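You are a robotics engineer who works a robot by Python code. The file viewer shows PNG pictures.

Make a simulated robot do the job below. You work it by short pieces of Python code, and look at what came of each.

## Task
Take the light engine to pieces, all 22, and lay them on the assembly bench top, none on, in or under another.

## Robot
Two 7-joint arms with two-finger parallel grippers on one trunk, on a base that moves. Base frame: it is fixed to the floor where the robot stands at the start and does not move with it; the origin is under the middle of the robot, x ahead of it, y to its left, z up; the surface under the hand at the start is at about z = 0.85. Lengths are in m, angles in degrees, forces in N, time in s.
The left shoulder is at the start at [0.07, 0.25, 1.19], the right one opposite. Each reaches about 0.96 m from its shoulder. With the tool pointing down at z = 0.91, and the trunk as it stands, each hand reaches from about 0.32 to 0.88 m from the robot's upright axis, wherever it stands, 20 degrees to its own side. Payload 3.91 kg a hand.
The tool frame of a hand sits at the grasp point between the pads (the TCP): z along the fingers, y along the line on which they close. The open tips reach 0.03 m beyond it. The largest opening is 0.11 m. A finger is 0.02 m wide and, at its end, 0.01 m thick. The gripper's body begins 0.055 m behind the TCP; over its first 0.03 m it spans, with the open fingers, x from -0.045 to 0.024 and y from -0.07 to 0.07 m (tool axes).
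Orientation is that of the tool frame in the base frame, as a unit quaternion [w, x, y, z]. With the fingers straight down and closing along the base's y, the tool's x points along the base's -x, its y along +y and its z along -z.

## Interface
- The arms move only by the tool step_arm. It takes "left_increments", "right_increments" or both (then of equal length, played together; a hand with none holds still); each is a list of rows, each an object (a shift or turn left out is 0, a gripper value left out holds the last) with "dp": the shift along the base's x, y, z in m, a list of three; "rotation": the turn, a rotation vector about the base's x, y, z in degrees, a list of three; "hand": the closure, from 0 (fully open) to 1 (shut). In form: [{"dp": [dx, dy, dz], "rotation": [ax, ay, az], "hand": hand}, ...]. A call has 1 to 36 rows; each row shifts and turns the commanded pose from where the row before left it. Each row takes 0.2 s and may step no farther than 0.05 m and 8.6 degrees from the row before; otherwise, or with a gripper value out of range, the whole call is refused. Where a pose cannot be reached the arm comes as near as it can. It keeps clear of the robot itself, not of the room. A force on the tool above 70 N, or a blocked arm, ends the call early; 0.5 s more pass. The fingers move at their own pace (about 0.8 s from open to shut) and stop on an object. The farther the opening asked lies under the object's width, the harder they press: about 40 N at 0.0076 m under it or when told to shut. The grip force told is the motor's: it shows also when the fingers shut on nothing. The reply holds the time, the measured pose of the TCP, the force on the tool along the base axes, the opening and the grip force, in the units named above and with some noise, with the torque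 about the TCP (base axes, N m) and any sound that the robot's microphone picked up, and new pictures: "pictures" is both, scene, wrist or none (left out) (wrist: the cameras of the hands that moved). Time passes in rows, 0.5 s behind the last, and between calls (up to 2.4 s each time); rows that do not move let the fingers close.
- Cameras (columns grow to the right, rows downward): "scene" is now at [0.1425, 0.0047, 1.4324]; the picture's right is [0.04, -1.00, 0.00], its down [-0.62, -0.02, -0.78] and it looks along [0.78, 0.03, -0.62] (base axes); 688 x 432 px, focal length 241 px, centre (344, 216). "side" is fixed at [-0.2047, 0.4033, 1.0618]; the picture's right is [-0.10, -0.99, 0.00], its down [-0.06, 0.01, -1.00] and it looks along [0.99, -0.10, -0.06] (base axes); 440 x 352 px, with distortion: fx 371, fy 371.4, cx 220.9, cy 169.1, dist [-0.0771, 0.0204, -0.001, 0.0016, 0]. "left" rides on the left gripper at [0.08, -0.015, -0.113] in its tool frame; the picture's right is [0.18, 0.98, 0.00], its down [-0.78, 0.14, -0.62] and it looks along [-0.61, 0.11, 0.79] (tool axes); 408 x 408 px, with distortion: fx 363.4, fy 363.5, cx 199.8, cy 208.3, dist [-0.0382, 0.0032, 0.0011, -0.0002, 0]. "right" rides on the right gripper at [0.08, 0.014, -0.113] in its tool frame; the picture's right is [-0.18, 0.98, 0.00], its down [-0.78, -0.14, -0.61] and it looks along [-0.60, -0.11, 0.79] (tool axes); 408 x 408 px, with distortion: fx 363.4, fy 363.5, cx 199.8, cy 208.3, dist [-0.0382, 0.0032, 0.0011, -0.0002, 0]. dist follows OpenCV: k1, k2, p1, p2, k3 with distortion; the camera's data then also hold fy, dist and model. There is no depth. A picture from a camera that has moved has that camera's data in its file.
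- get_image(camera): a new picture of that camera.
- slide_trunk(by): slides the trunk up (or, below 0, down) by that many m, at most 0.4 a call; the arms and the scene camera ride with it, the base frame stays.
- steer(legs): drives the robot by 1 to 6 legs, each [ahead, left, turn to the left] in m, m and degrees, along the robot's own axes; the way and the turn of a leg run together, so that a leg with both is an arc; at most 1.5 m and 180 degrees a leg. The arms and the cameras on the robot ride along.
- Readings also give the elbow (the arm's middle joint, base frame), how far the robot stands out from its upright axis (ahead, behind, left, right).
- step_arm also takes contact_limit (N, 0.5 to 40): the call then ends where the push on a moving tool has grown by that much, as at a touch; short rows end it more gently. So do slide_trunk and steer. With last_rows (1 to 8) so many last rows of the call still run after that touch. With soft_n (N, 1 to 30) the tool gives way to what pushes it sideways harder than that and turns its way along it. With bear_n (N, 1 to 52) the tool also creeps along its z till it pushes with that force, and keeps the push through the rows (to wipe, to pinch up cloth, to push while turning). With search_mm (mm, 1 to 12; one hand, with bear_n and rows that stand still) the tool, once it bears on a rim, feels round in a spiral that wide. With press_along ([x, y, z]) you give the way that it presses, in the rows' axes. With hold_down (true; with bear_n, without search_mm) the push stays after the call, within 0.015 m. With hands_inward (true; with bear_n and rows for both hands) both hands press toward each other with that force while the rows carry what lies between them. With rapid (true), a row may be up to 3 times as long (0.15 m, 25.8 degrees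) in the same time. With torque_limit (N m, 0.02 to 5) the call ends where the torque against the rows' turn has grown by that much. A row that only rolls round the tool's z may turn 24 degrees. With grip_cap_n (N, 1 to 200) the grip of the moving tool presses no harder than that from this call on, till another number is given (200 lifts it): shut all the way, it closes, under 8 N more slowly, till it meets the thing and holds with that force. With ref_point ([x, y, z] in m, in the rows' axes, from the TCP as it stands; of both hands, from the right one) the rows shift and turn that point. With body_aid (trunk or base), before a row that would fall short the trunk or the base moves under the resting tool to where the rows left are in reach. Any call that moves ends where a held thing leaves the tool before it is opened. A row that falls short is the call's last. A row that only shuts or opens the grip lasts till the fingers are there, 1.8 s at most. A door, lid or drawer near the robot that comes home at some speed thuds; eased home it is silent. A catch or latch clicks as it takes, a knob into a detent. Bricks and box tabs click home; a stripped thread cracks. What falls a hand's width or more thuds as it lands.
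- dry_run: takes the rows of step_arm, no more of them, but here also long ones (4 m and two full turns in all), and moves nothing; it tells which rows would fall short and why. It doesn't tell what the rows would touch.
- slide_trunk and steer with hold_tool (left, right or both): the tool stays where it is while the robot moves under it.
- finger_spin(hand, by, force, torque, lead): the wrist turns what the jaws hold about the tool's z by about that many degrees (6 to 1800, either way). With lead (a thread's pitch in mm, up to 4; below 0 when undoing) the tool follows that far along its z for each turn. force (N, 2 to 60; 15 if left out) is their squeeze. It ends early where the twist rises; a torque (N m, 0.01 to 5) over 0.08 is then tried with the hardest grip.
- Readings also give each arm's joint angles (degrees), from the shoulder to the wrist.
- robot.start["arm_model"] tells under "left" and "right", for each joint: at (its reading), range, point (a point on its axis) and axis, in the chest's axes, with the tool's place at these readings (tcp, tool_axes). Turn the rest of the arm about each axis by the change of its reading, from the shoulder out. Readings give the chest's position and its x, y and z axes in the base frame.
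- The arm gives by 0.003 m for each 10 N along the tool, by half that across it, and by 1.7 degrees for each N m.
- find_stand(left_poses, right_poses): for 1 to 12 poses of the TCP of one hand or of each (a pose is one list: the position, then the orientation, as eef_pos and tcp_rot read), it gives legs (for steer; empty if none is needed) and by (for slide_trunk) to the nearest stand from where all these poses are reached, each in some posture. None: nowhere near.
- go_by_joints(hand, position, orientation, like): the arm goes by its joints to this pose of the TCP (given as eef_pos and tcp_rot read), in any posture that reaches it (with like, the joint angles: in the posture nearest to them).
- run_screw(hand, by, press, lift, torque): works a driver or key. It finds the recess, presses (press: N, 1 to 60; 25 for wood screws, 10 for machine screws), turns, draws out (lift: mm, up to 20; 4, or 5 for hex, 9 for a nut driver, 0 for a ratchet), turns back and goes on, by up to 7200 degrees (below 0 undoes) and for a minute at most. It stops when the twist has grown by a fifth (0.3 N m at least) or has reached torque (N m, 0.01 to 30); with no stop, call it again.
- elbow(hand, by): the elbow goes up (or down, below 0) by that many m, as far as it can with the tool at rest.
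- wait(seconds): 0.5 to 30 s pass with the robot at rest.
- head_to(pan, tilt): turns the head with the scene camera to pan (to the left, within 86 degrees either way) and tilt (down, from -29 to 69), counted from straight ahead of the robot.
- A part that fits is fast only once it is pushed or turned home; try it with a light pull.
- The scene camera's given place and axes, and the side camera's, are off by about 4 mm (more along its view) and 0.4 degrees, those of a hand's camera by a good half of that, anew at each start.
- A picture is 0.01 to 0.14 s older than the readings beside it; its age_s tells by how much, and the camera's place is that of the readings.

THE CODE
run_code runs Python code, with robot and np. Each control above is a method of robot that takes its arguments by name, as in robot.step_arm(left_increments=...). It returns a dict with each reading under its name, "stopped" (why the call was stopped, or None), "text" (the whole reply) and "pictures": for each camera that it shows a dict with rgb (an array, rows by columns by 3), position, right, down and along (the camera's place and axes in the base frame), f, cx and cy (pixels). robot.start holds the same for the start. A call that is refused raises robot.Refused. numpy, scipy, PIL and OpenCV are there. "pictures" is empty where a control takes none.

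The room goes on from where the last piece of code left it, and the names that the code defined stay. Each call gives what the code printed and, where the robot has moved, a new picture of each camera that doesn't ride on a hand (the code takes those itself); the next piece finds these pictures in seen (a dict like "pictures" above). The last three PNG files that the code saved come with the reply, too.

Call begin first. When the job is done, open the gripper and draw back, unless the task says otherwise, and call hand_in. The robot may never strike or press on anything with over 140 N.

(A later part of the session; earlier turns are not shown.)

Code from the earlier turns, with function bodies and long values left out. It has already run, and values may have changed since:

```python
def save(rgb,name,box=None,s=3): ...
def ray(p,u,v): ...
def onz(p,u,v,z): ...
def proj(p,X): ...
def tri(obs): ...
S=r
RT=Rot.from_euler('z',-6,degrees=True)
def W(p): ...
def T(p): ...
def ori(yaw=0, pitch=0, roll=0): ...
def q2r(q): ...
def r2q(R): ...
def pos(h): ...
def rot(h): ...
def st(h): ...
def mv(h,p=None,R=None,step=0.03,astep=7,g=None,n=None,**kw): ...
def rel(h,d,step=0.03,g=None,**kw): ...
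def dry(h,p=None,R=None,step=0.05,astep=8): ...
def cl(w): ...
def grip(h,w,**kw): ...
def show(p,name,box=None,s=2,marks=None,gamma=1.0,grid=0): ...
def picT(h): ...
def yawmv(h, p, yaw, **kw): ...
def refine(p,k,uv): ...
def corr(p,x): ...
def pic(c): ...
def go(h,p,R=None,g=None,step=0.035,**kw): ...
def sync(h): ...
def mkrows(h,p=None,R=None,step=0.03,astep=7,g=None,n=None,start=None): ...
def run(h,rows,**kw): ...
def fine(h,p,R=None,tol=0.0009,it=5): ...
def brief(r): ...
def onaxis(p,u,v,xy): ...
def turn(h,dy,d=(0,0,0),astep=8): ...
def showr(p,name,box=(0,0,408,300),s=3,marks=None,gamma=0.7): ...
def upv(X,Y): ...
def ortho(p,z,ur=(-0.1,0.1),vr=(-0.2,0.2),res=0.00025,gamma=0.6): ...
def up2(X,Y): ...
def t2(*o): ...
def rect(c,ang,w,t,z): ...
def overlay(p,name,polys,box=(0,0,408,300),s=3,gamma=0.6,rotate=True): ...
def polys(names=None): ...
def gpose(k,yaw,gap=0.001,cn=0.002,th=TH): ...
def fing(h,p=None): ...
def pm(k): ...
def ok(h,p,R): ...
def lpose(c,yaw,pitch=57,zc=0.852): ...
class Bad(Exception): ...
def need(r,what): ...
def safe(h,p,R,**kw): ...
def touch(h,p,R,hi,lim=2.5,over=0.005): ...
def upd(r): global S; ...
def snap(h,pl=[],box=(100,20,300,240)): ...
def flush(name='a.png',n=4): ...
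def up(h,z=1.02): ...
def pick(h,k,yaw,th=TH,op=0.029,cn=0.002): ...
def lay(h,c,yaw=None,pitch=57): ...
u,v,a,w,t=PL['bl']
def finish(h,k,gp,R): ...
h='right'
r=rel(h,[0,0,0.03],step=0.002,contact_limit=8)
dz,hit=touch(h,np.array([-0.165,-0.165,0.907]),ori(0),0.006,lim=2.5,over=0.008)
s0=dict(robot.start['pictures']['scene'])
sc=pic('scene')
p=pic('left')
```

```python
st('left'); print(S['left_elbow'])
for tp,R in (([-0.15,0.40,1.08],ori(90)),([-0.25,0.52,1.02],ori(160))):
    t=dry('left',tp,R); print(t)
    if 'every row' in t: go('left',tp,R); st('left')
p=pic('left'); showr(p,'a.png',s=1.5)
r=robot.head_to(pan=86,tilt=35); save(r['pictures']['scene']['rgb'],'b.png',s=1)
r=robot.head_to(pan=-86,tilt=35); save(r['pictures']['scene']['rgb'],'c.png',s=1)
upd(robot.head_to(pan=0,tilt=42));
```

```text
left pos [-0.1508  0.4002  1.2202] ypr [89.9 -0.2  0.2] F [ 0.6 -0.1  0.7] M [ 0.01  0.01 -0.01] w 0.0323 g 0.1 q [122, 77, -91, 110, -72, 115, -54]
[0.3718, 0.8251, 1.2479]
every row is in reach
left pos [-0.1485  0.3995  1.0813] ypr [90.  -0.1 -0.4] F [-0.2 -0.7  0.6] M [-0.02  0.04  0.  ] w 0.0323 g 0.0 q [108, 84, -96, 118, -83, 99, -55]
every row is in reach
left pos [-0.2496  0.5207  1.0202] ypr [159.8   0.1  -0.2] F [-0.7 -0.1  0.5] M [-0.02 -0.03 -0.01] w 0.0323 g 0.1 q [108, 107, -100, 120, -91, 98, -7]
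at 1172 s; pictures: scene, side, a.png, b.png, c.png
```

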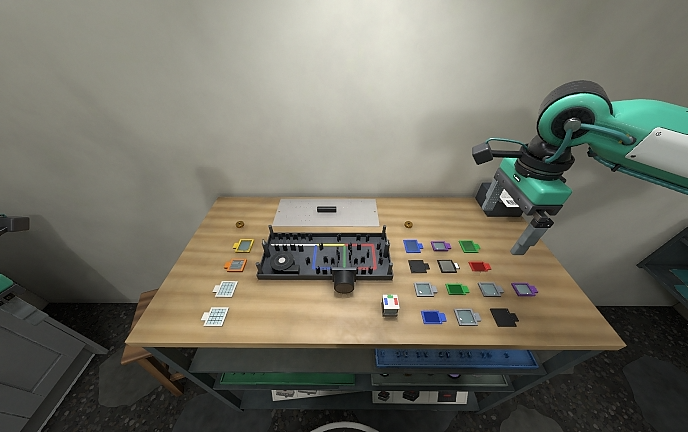

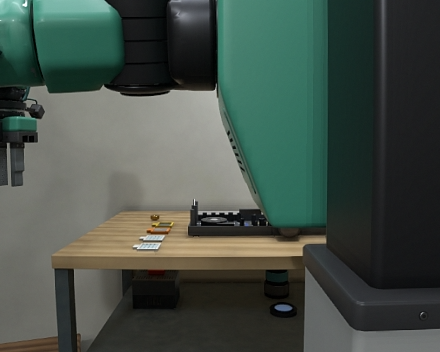

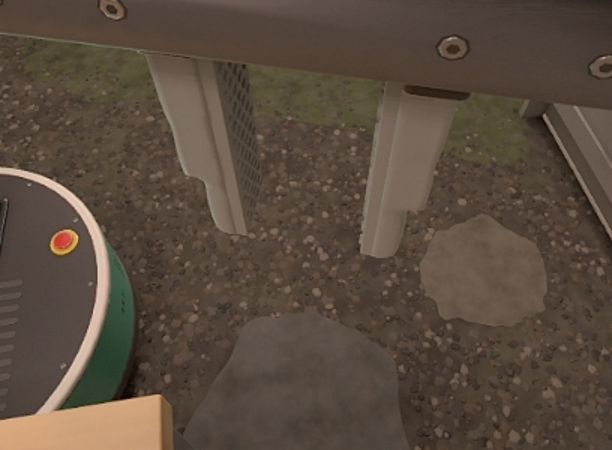

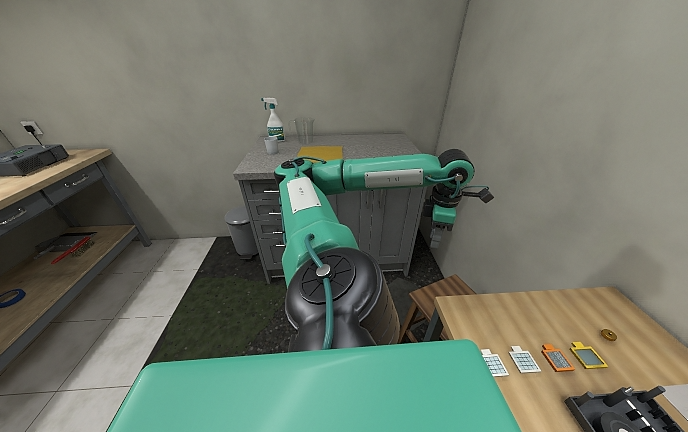

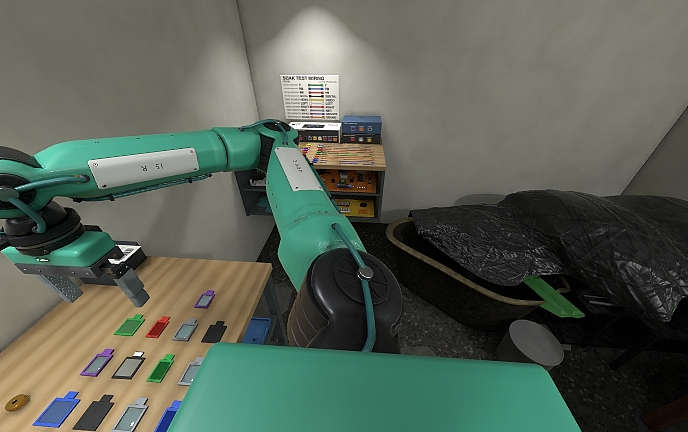

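```python
safe('left',[-0.12,0.30,1.05],ori(30))
r=upd(robot.steer(legs=[[-0.45,0,0]])); sync('left');sync('right'); print(T([*S['robot x, y, heading'][:2],0])); st('left');st('right')
if not r['stopped']:
    upd(robot.slide_trunk(by=-0.3)); upd(robot.slide_trunk(by=-0.25)); sync('left');sync('right'); st('left');st('right')
    upd(robot.head_to(pan=0,tilt=35))
    sc=pic('scene'); show(sc,'a.png',box=(220,170,500,330),s=4,gamma=0.7)
```

```text
[-1.0352 -0.0596  0.    ]
left pos [-0.5638  0.2966  1.0489] ypr [29.5  0.5 -0. ] F [-0.2 -1.1 -0.5] M [0.03 0.03 0.02] w 0.0323 g 0.0 q [108, 71, -102, 121, -82, 91, -102]
right pos [-0.566  -0.3632  1.1193] ypr [-90.2   0.2  -0.1] F [-0.3 -0.2  0.1] M [-0.05 -0.01  0.01] w 0.1099 g 0.0 q [110, 65, -93, 120, -75, 98, -33]
left pos [-0.5657  0.2977  0.5   ] ypr [29.5  0.4 -0.2] F [ 0.7  0.9 -0.5] M [0. 0. 0.] w 0.0323 g 0.1 q [109, 71, -103, 121, -82, 91, -102]
right pos [-0.5678 -0.3633  0.5695] ypr [-90.2   0.2   0.1] F [-0.5 -0.1  0.1] M [0.02 0.01 0.01] w 0.1099 g 0.0 q [110, 64, -93, 120, -75, 98, -33]
at 1190 s; pictures: scene, side, a.png
```

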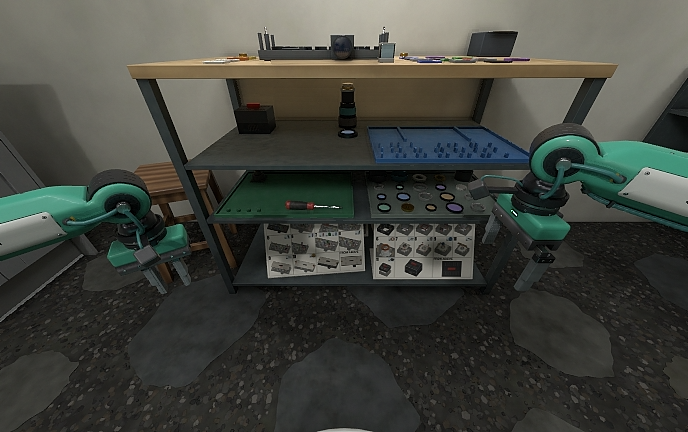

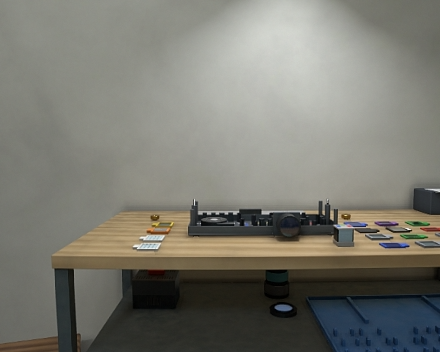

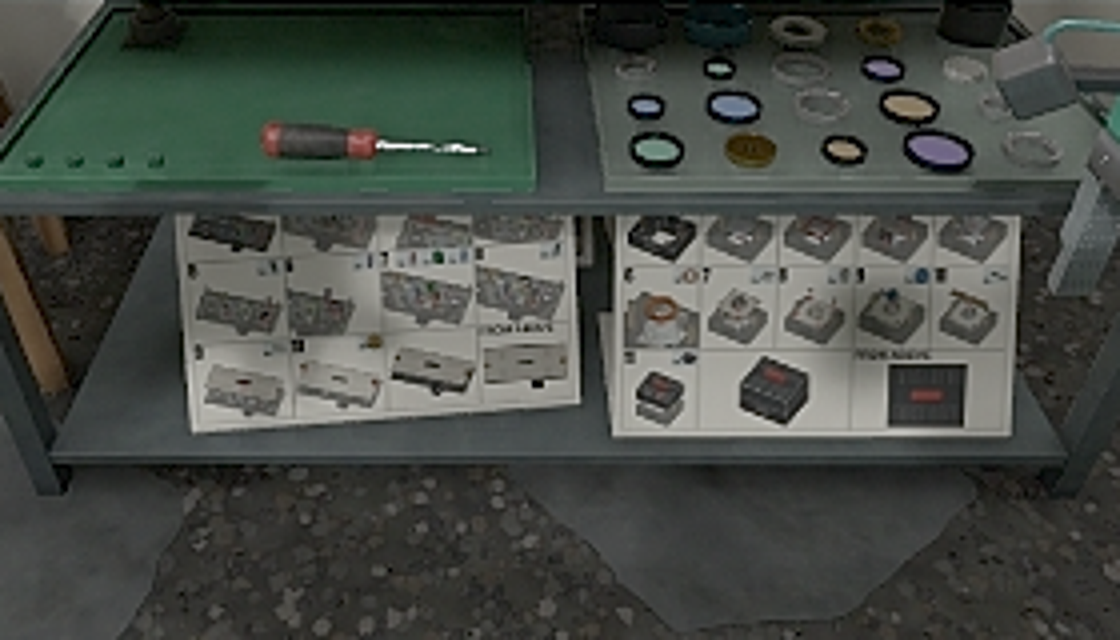

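```python
h='left'
safe(h,[-0.45,0.20,0.42],ori(0,-25),g=0)
safe(h,[-0.35,0.13,0.30],ori(0,-52)); st(h); print(T(S['left_elbow']))
p=pic(h); showr(p,'a.png',s=3,gamma=0.7)
```

```text
left pos [-0.3499  0.1294  0.3007] ypr [  0.1 -52.2   0.1] F [-0.2  1.  -0.1] M [-0.02  0.01 -0.02] w 0.1096 g 0.0 q [78, 40, -108, 102, -164, 58, -85]
[-0.6578  0.4348  0.5622]
at 1197 s; pictures: scene, side, a.png
```

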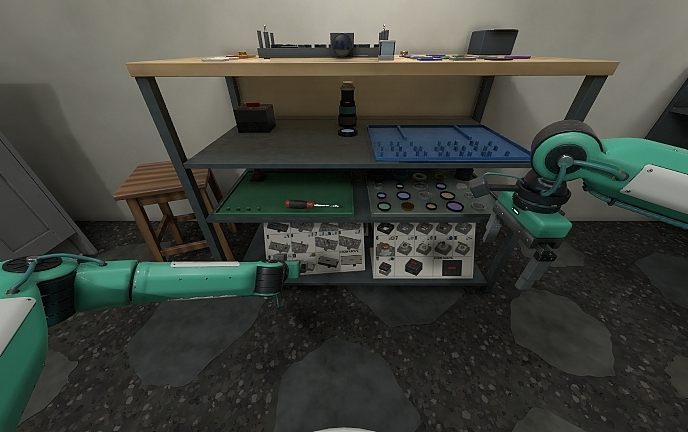

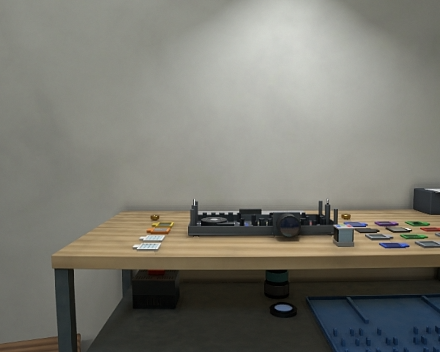

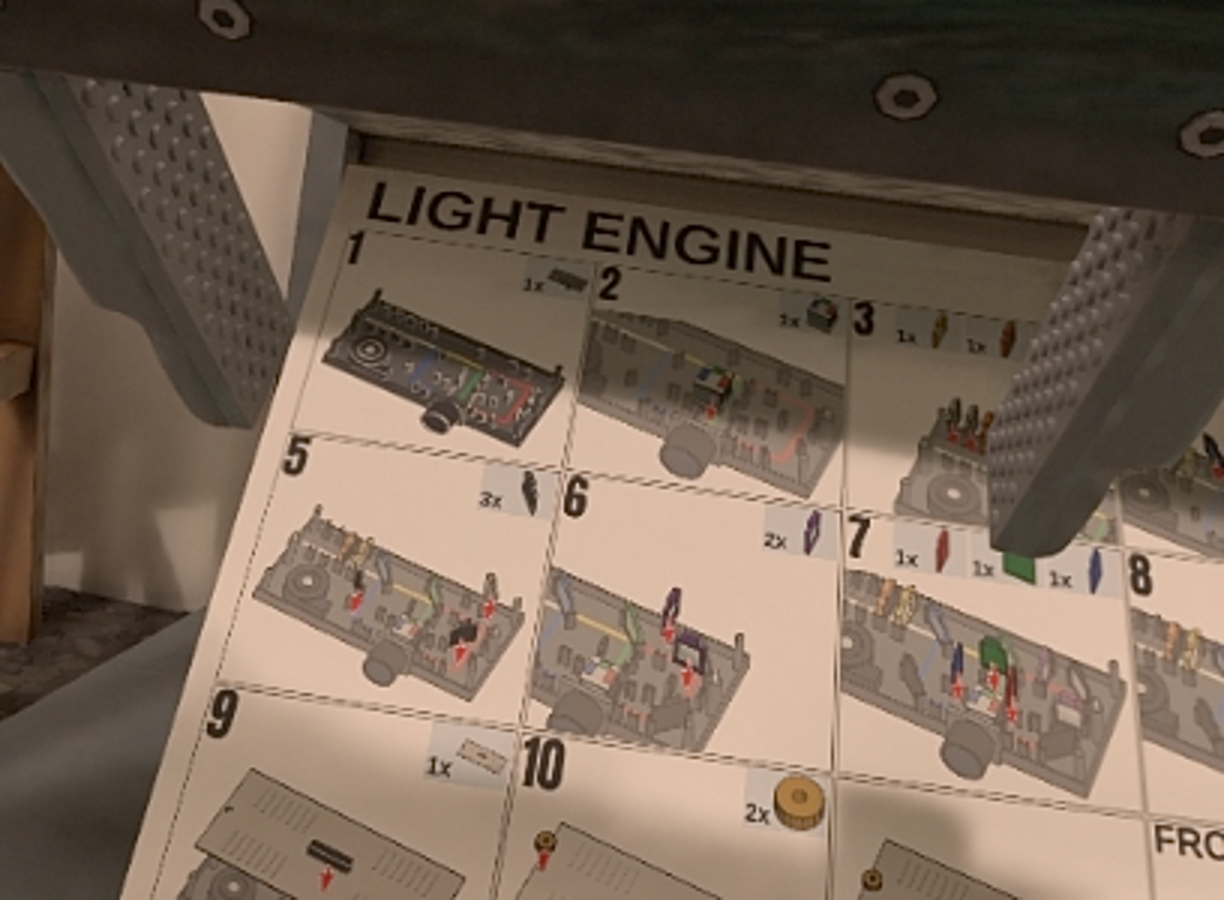

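```python
safe(h,[-0.45,0.20,0.42],ori(0,-25)); safe(h,[-0.56,0.32,0.52],ori(0),g=0)
upd(robot.slide_trunk(by=0.3)); upd(robot.slide_trunk(by=0.3)); sync('left');sync('right'); st('left');st('right')
r=upd(robot.steer(legs=[[0.33,0,0]])); sync('left');sync('right')
upd(robot.head_to(pan=0,tilt=45)); upd(robot.wait(seconds=2)); st('left');st('right')
sc=pic('scene'); show(sc,'a.png',box=(130,140,590,320),s=3,gamma=0.9)
```

```text
left pos [-0.5587  0.3189  1.1186] ypr [-0.1 -0.3  0.4] F [-0.1 -0.5 -0.5] M [-0.03 -0.01  0.04] w 0.1096 g 0.1 q [111, 72, -102, 119, -81, 94, -134]
right pos [-0.567  -0.3639  1.1692] ypr [-90.2   0.2   0.1] F [ 0.3 -0.7 -0.2] M [ 0.05  0.03 -0.05] w 0.1099 g 0.1 q [110, 65, -93, 121, -75, 98, -33]
left pos [-0.2302  0.3197  1.1197] ypr [ 0.  -0.3  0.4] F [-0.8 -0.7  0.5] M [ 0.05 -0.01  0.03] w 0.1096 g 0.0 q [111, 72, -102, 119, -81, 94, -134]
right pos [-0.2367 -0.362   1.1692] ypr [-90.    0.2   0.1] F [-0.   0.2  0.6] M [-0.    0.03  0.  ] w 0.1099 g 0.0 q [110, 65, -93, 120, -75, 98, -33]
at 1219 s; pictures: scene, side, a.png
```

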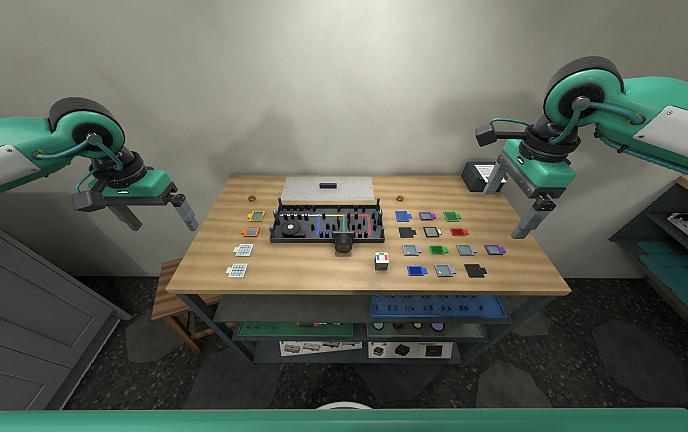

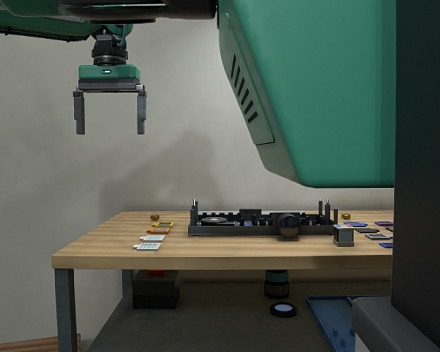

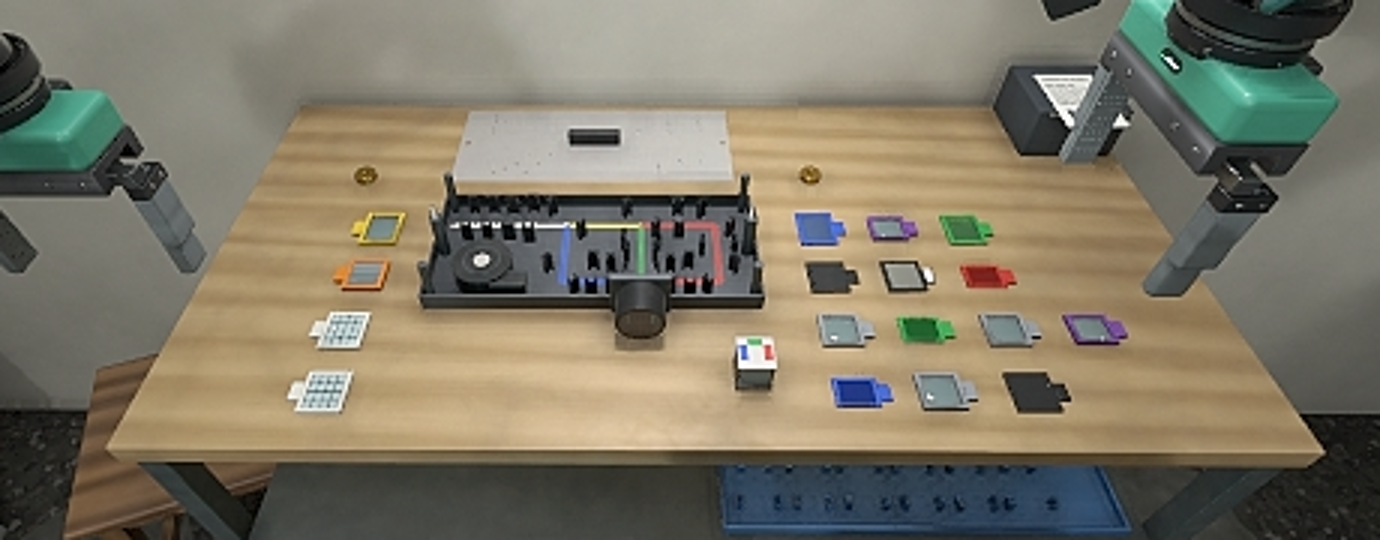

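Request:
hand_in()

```text
Handed in.
```

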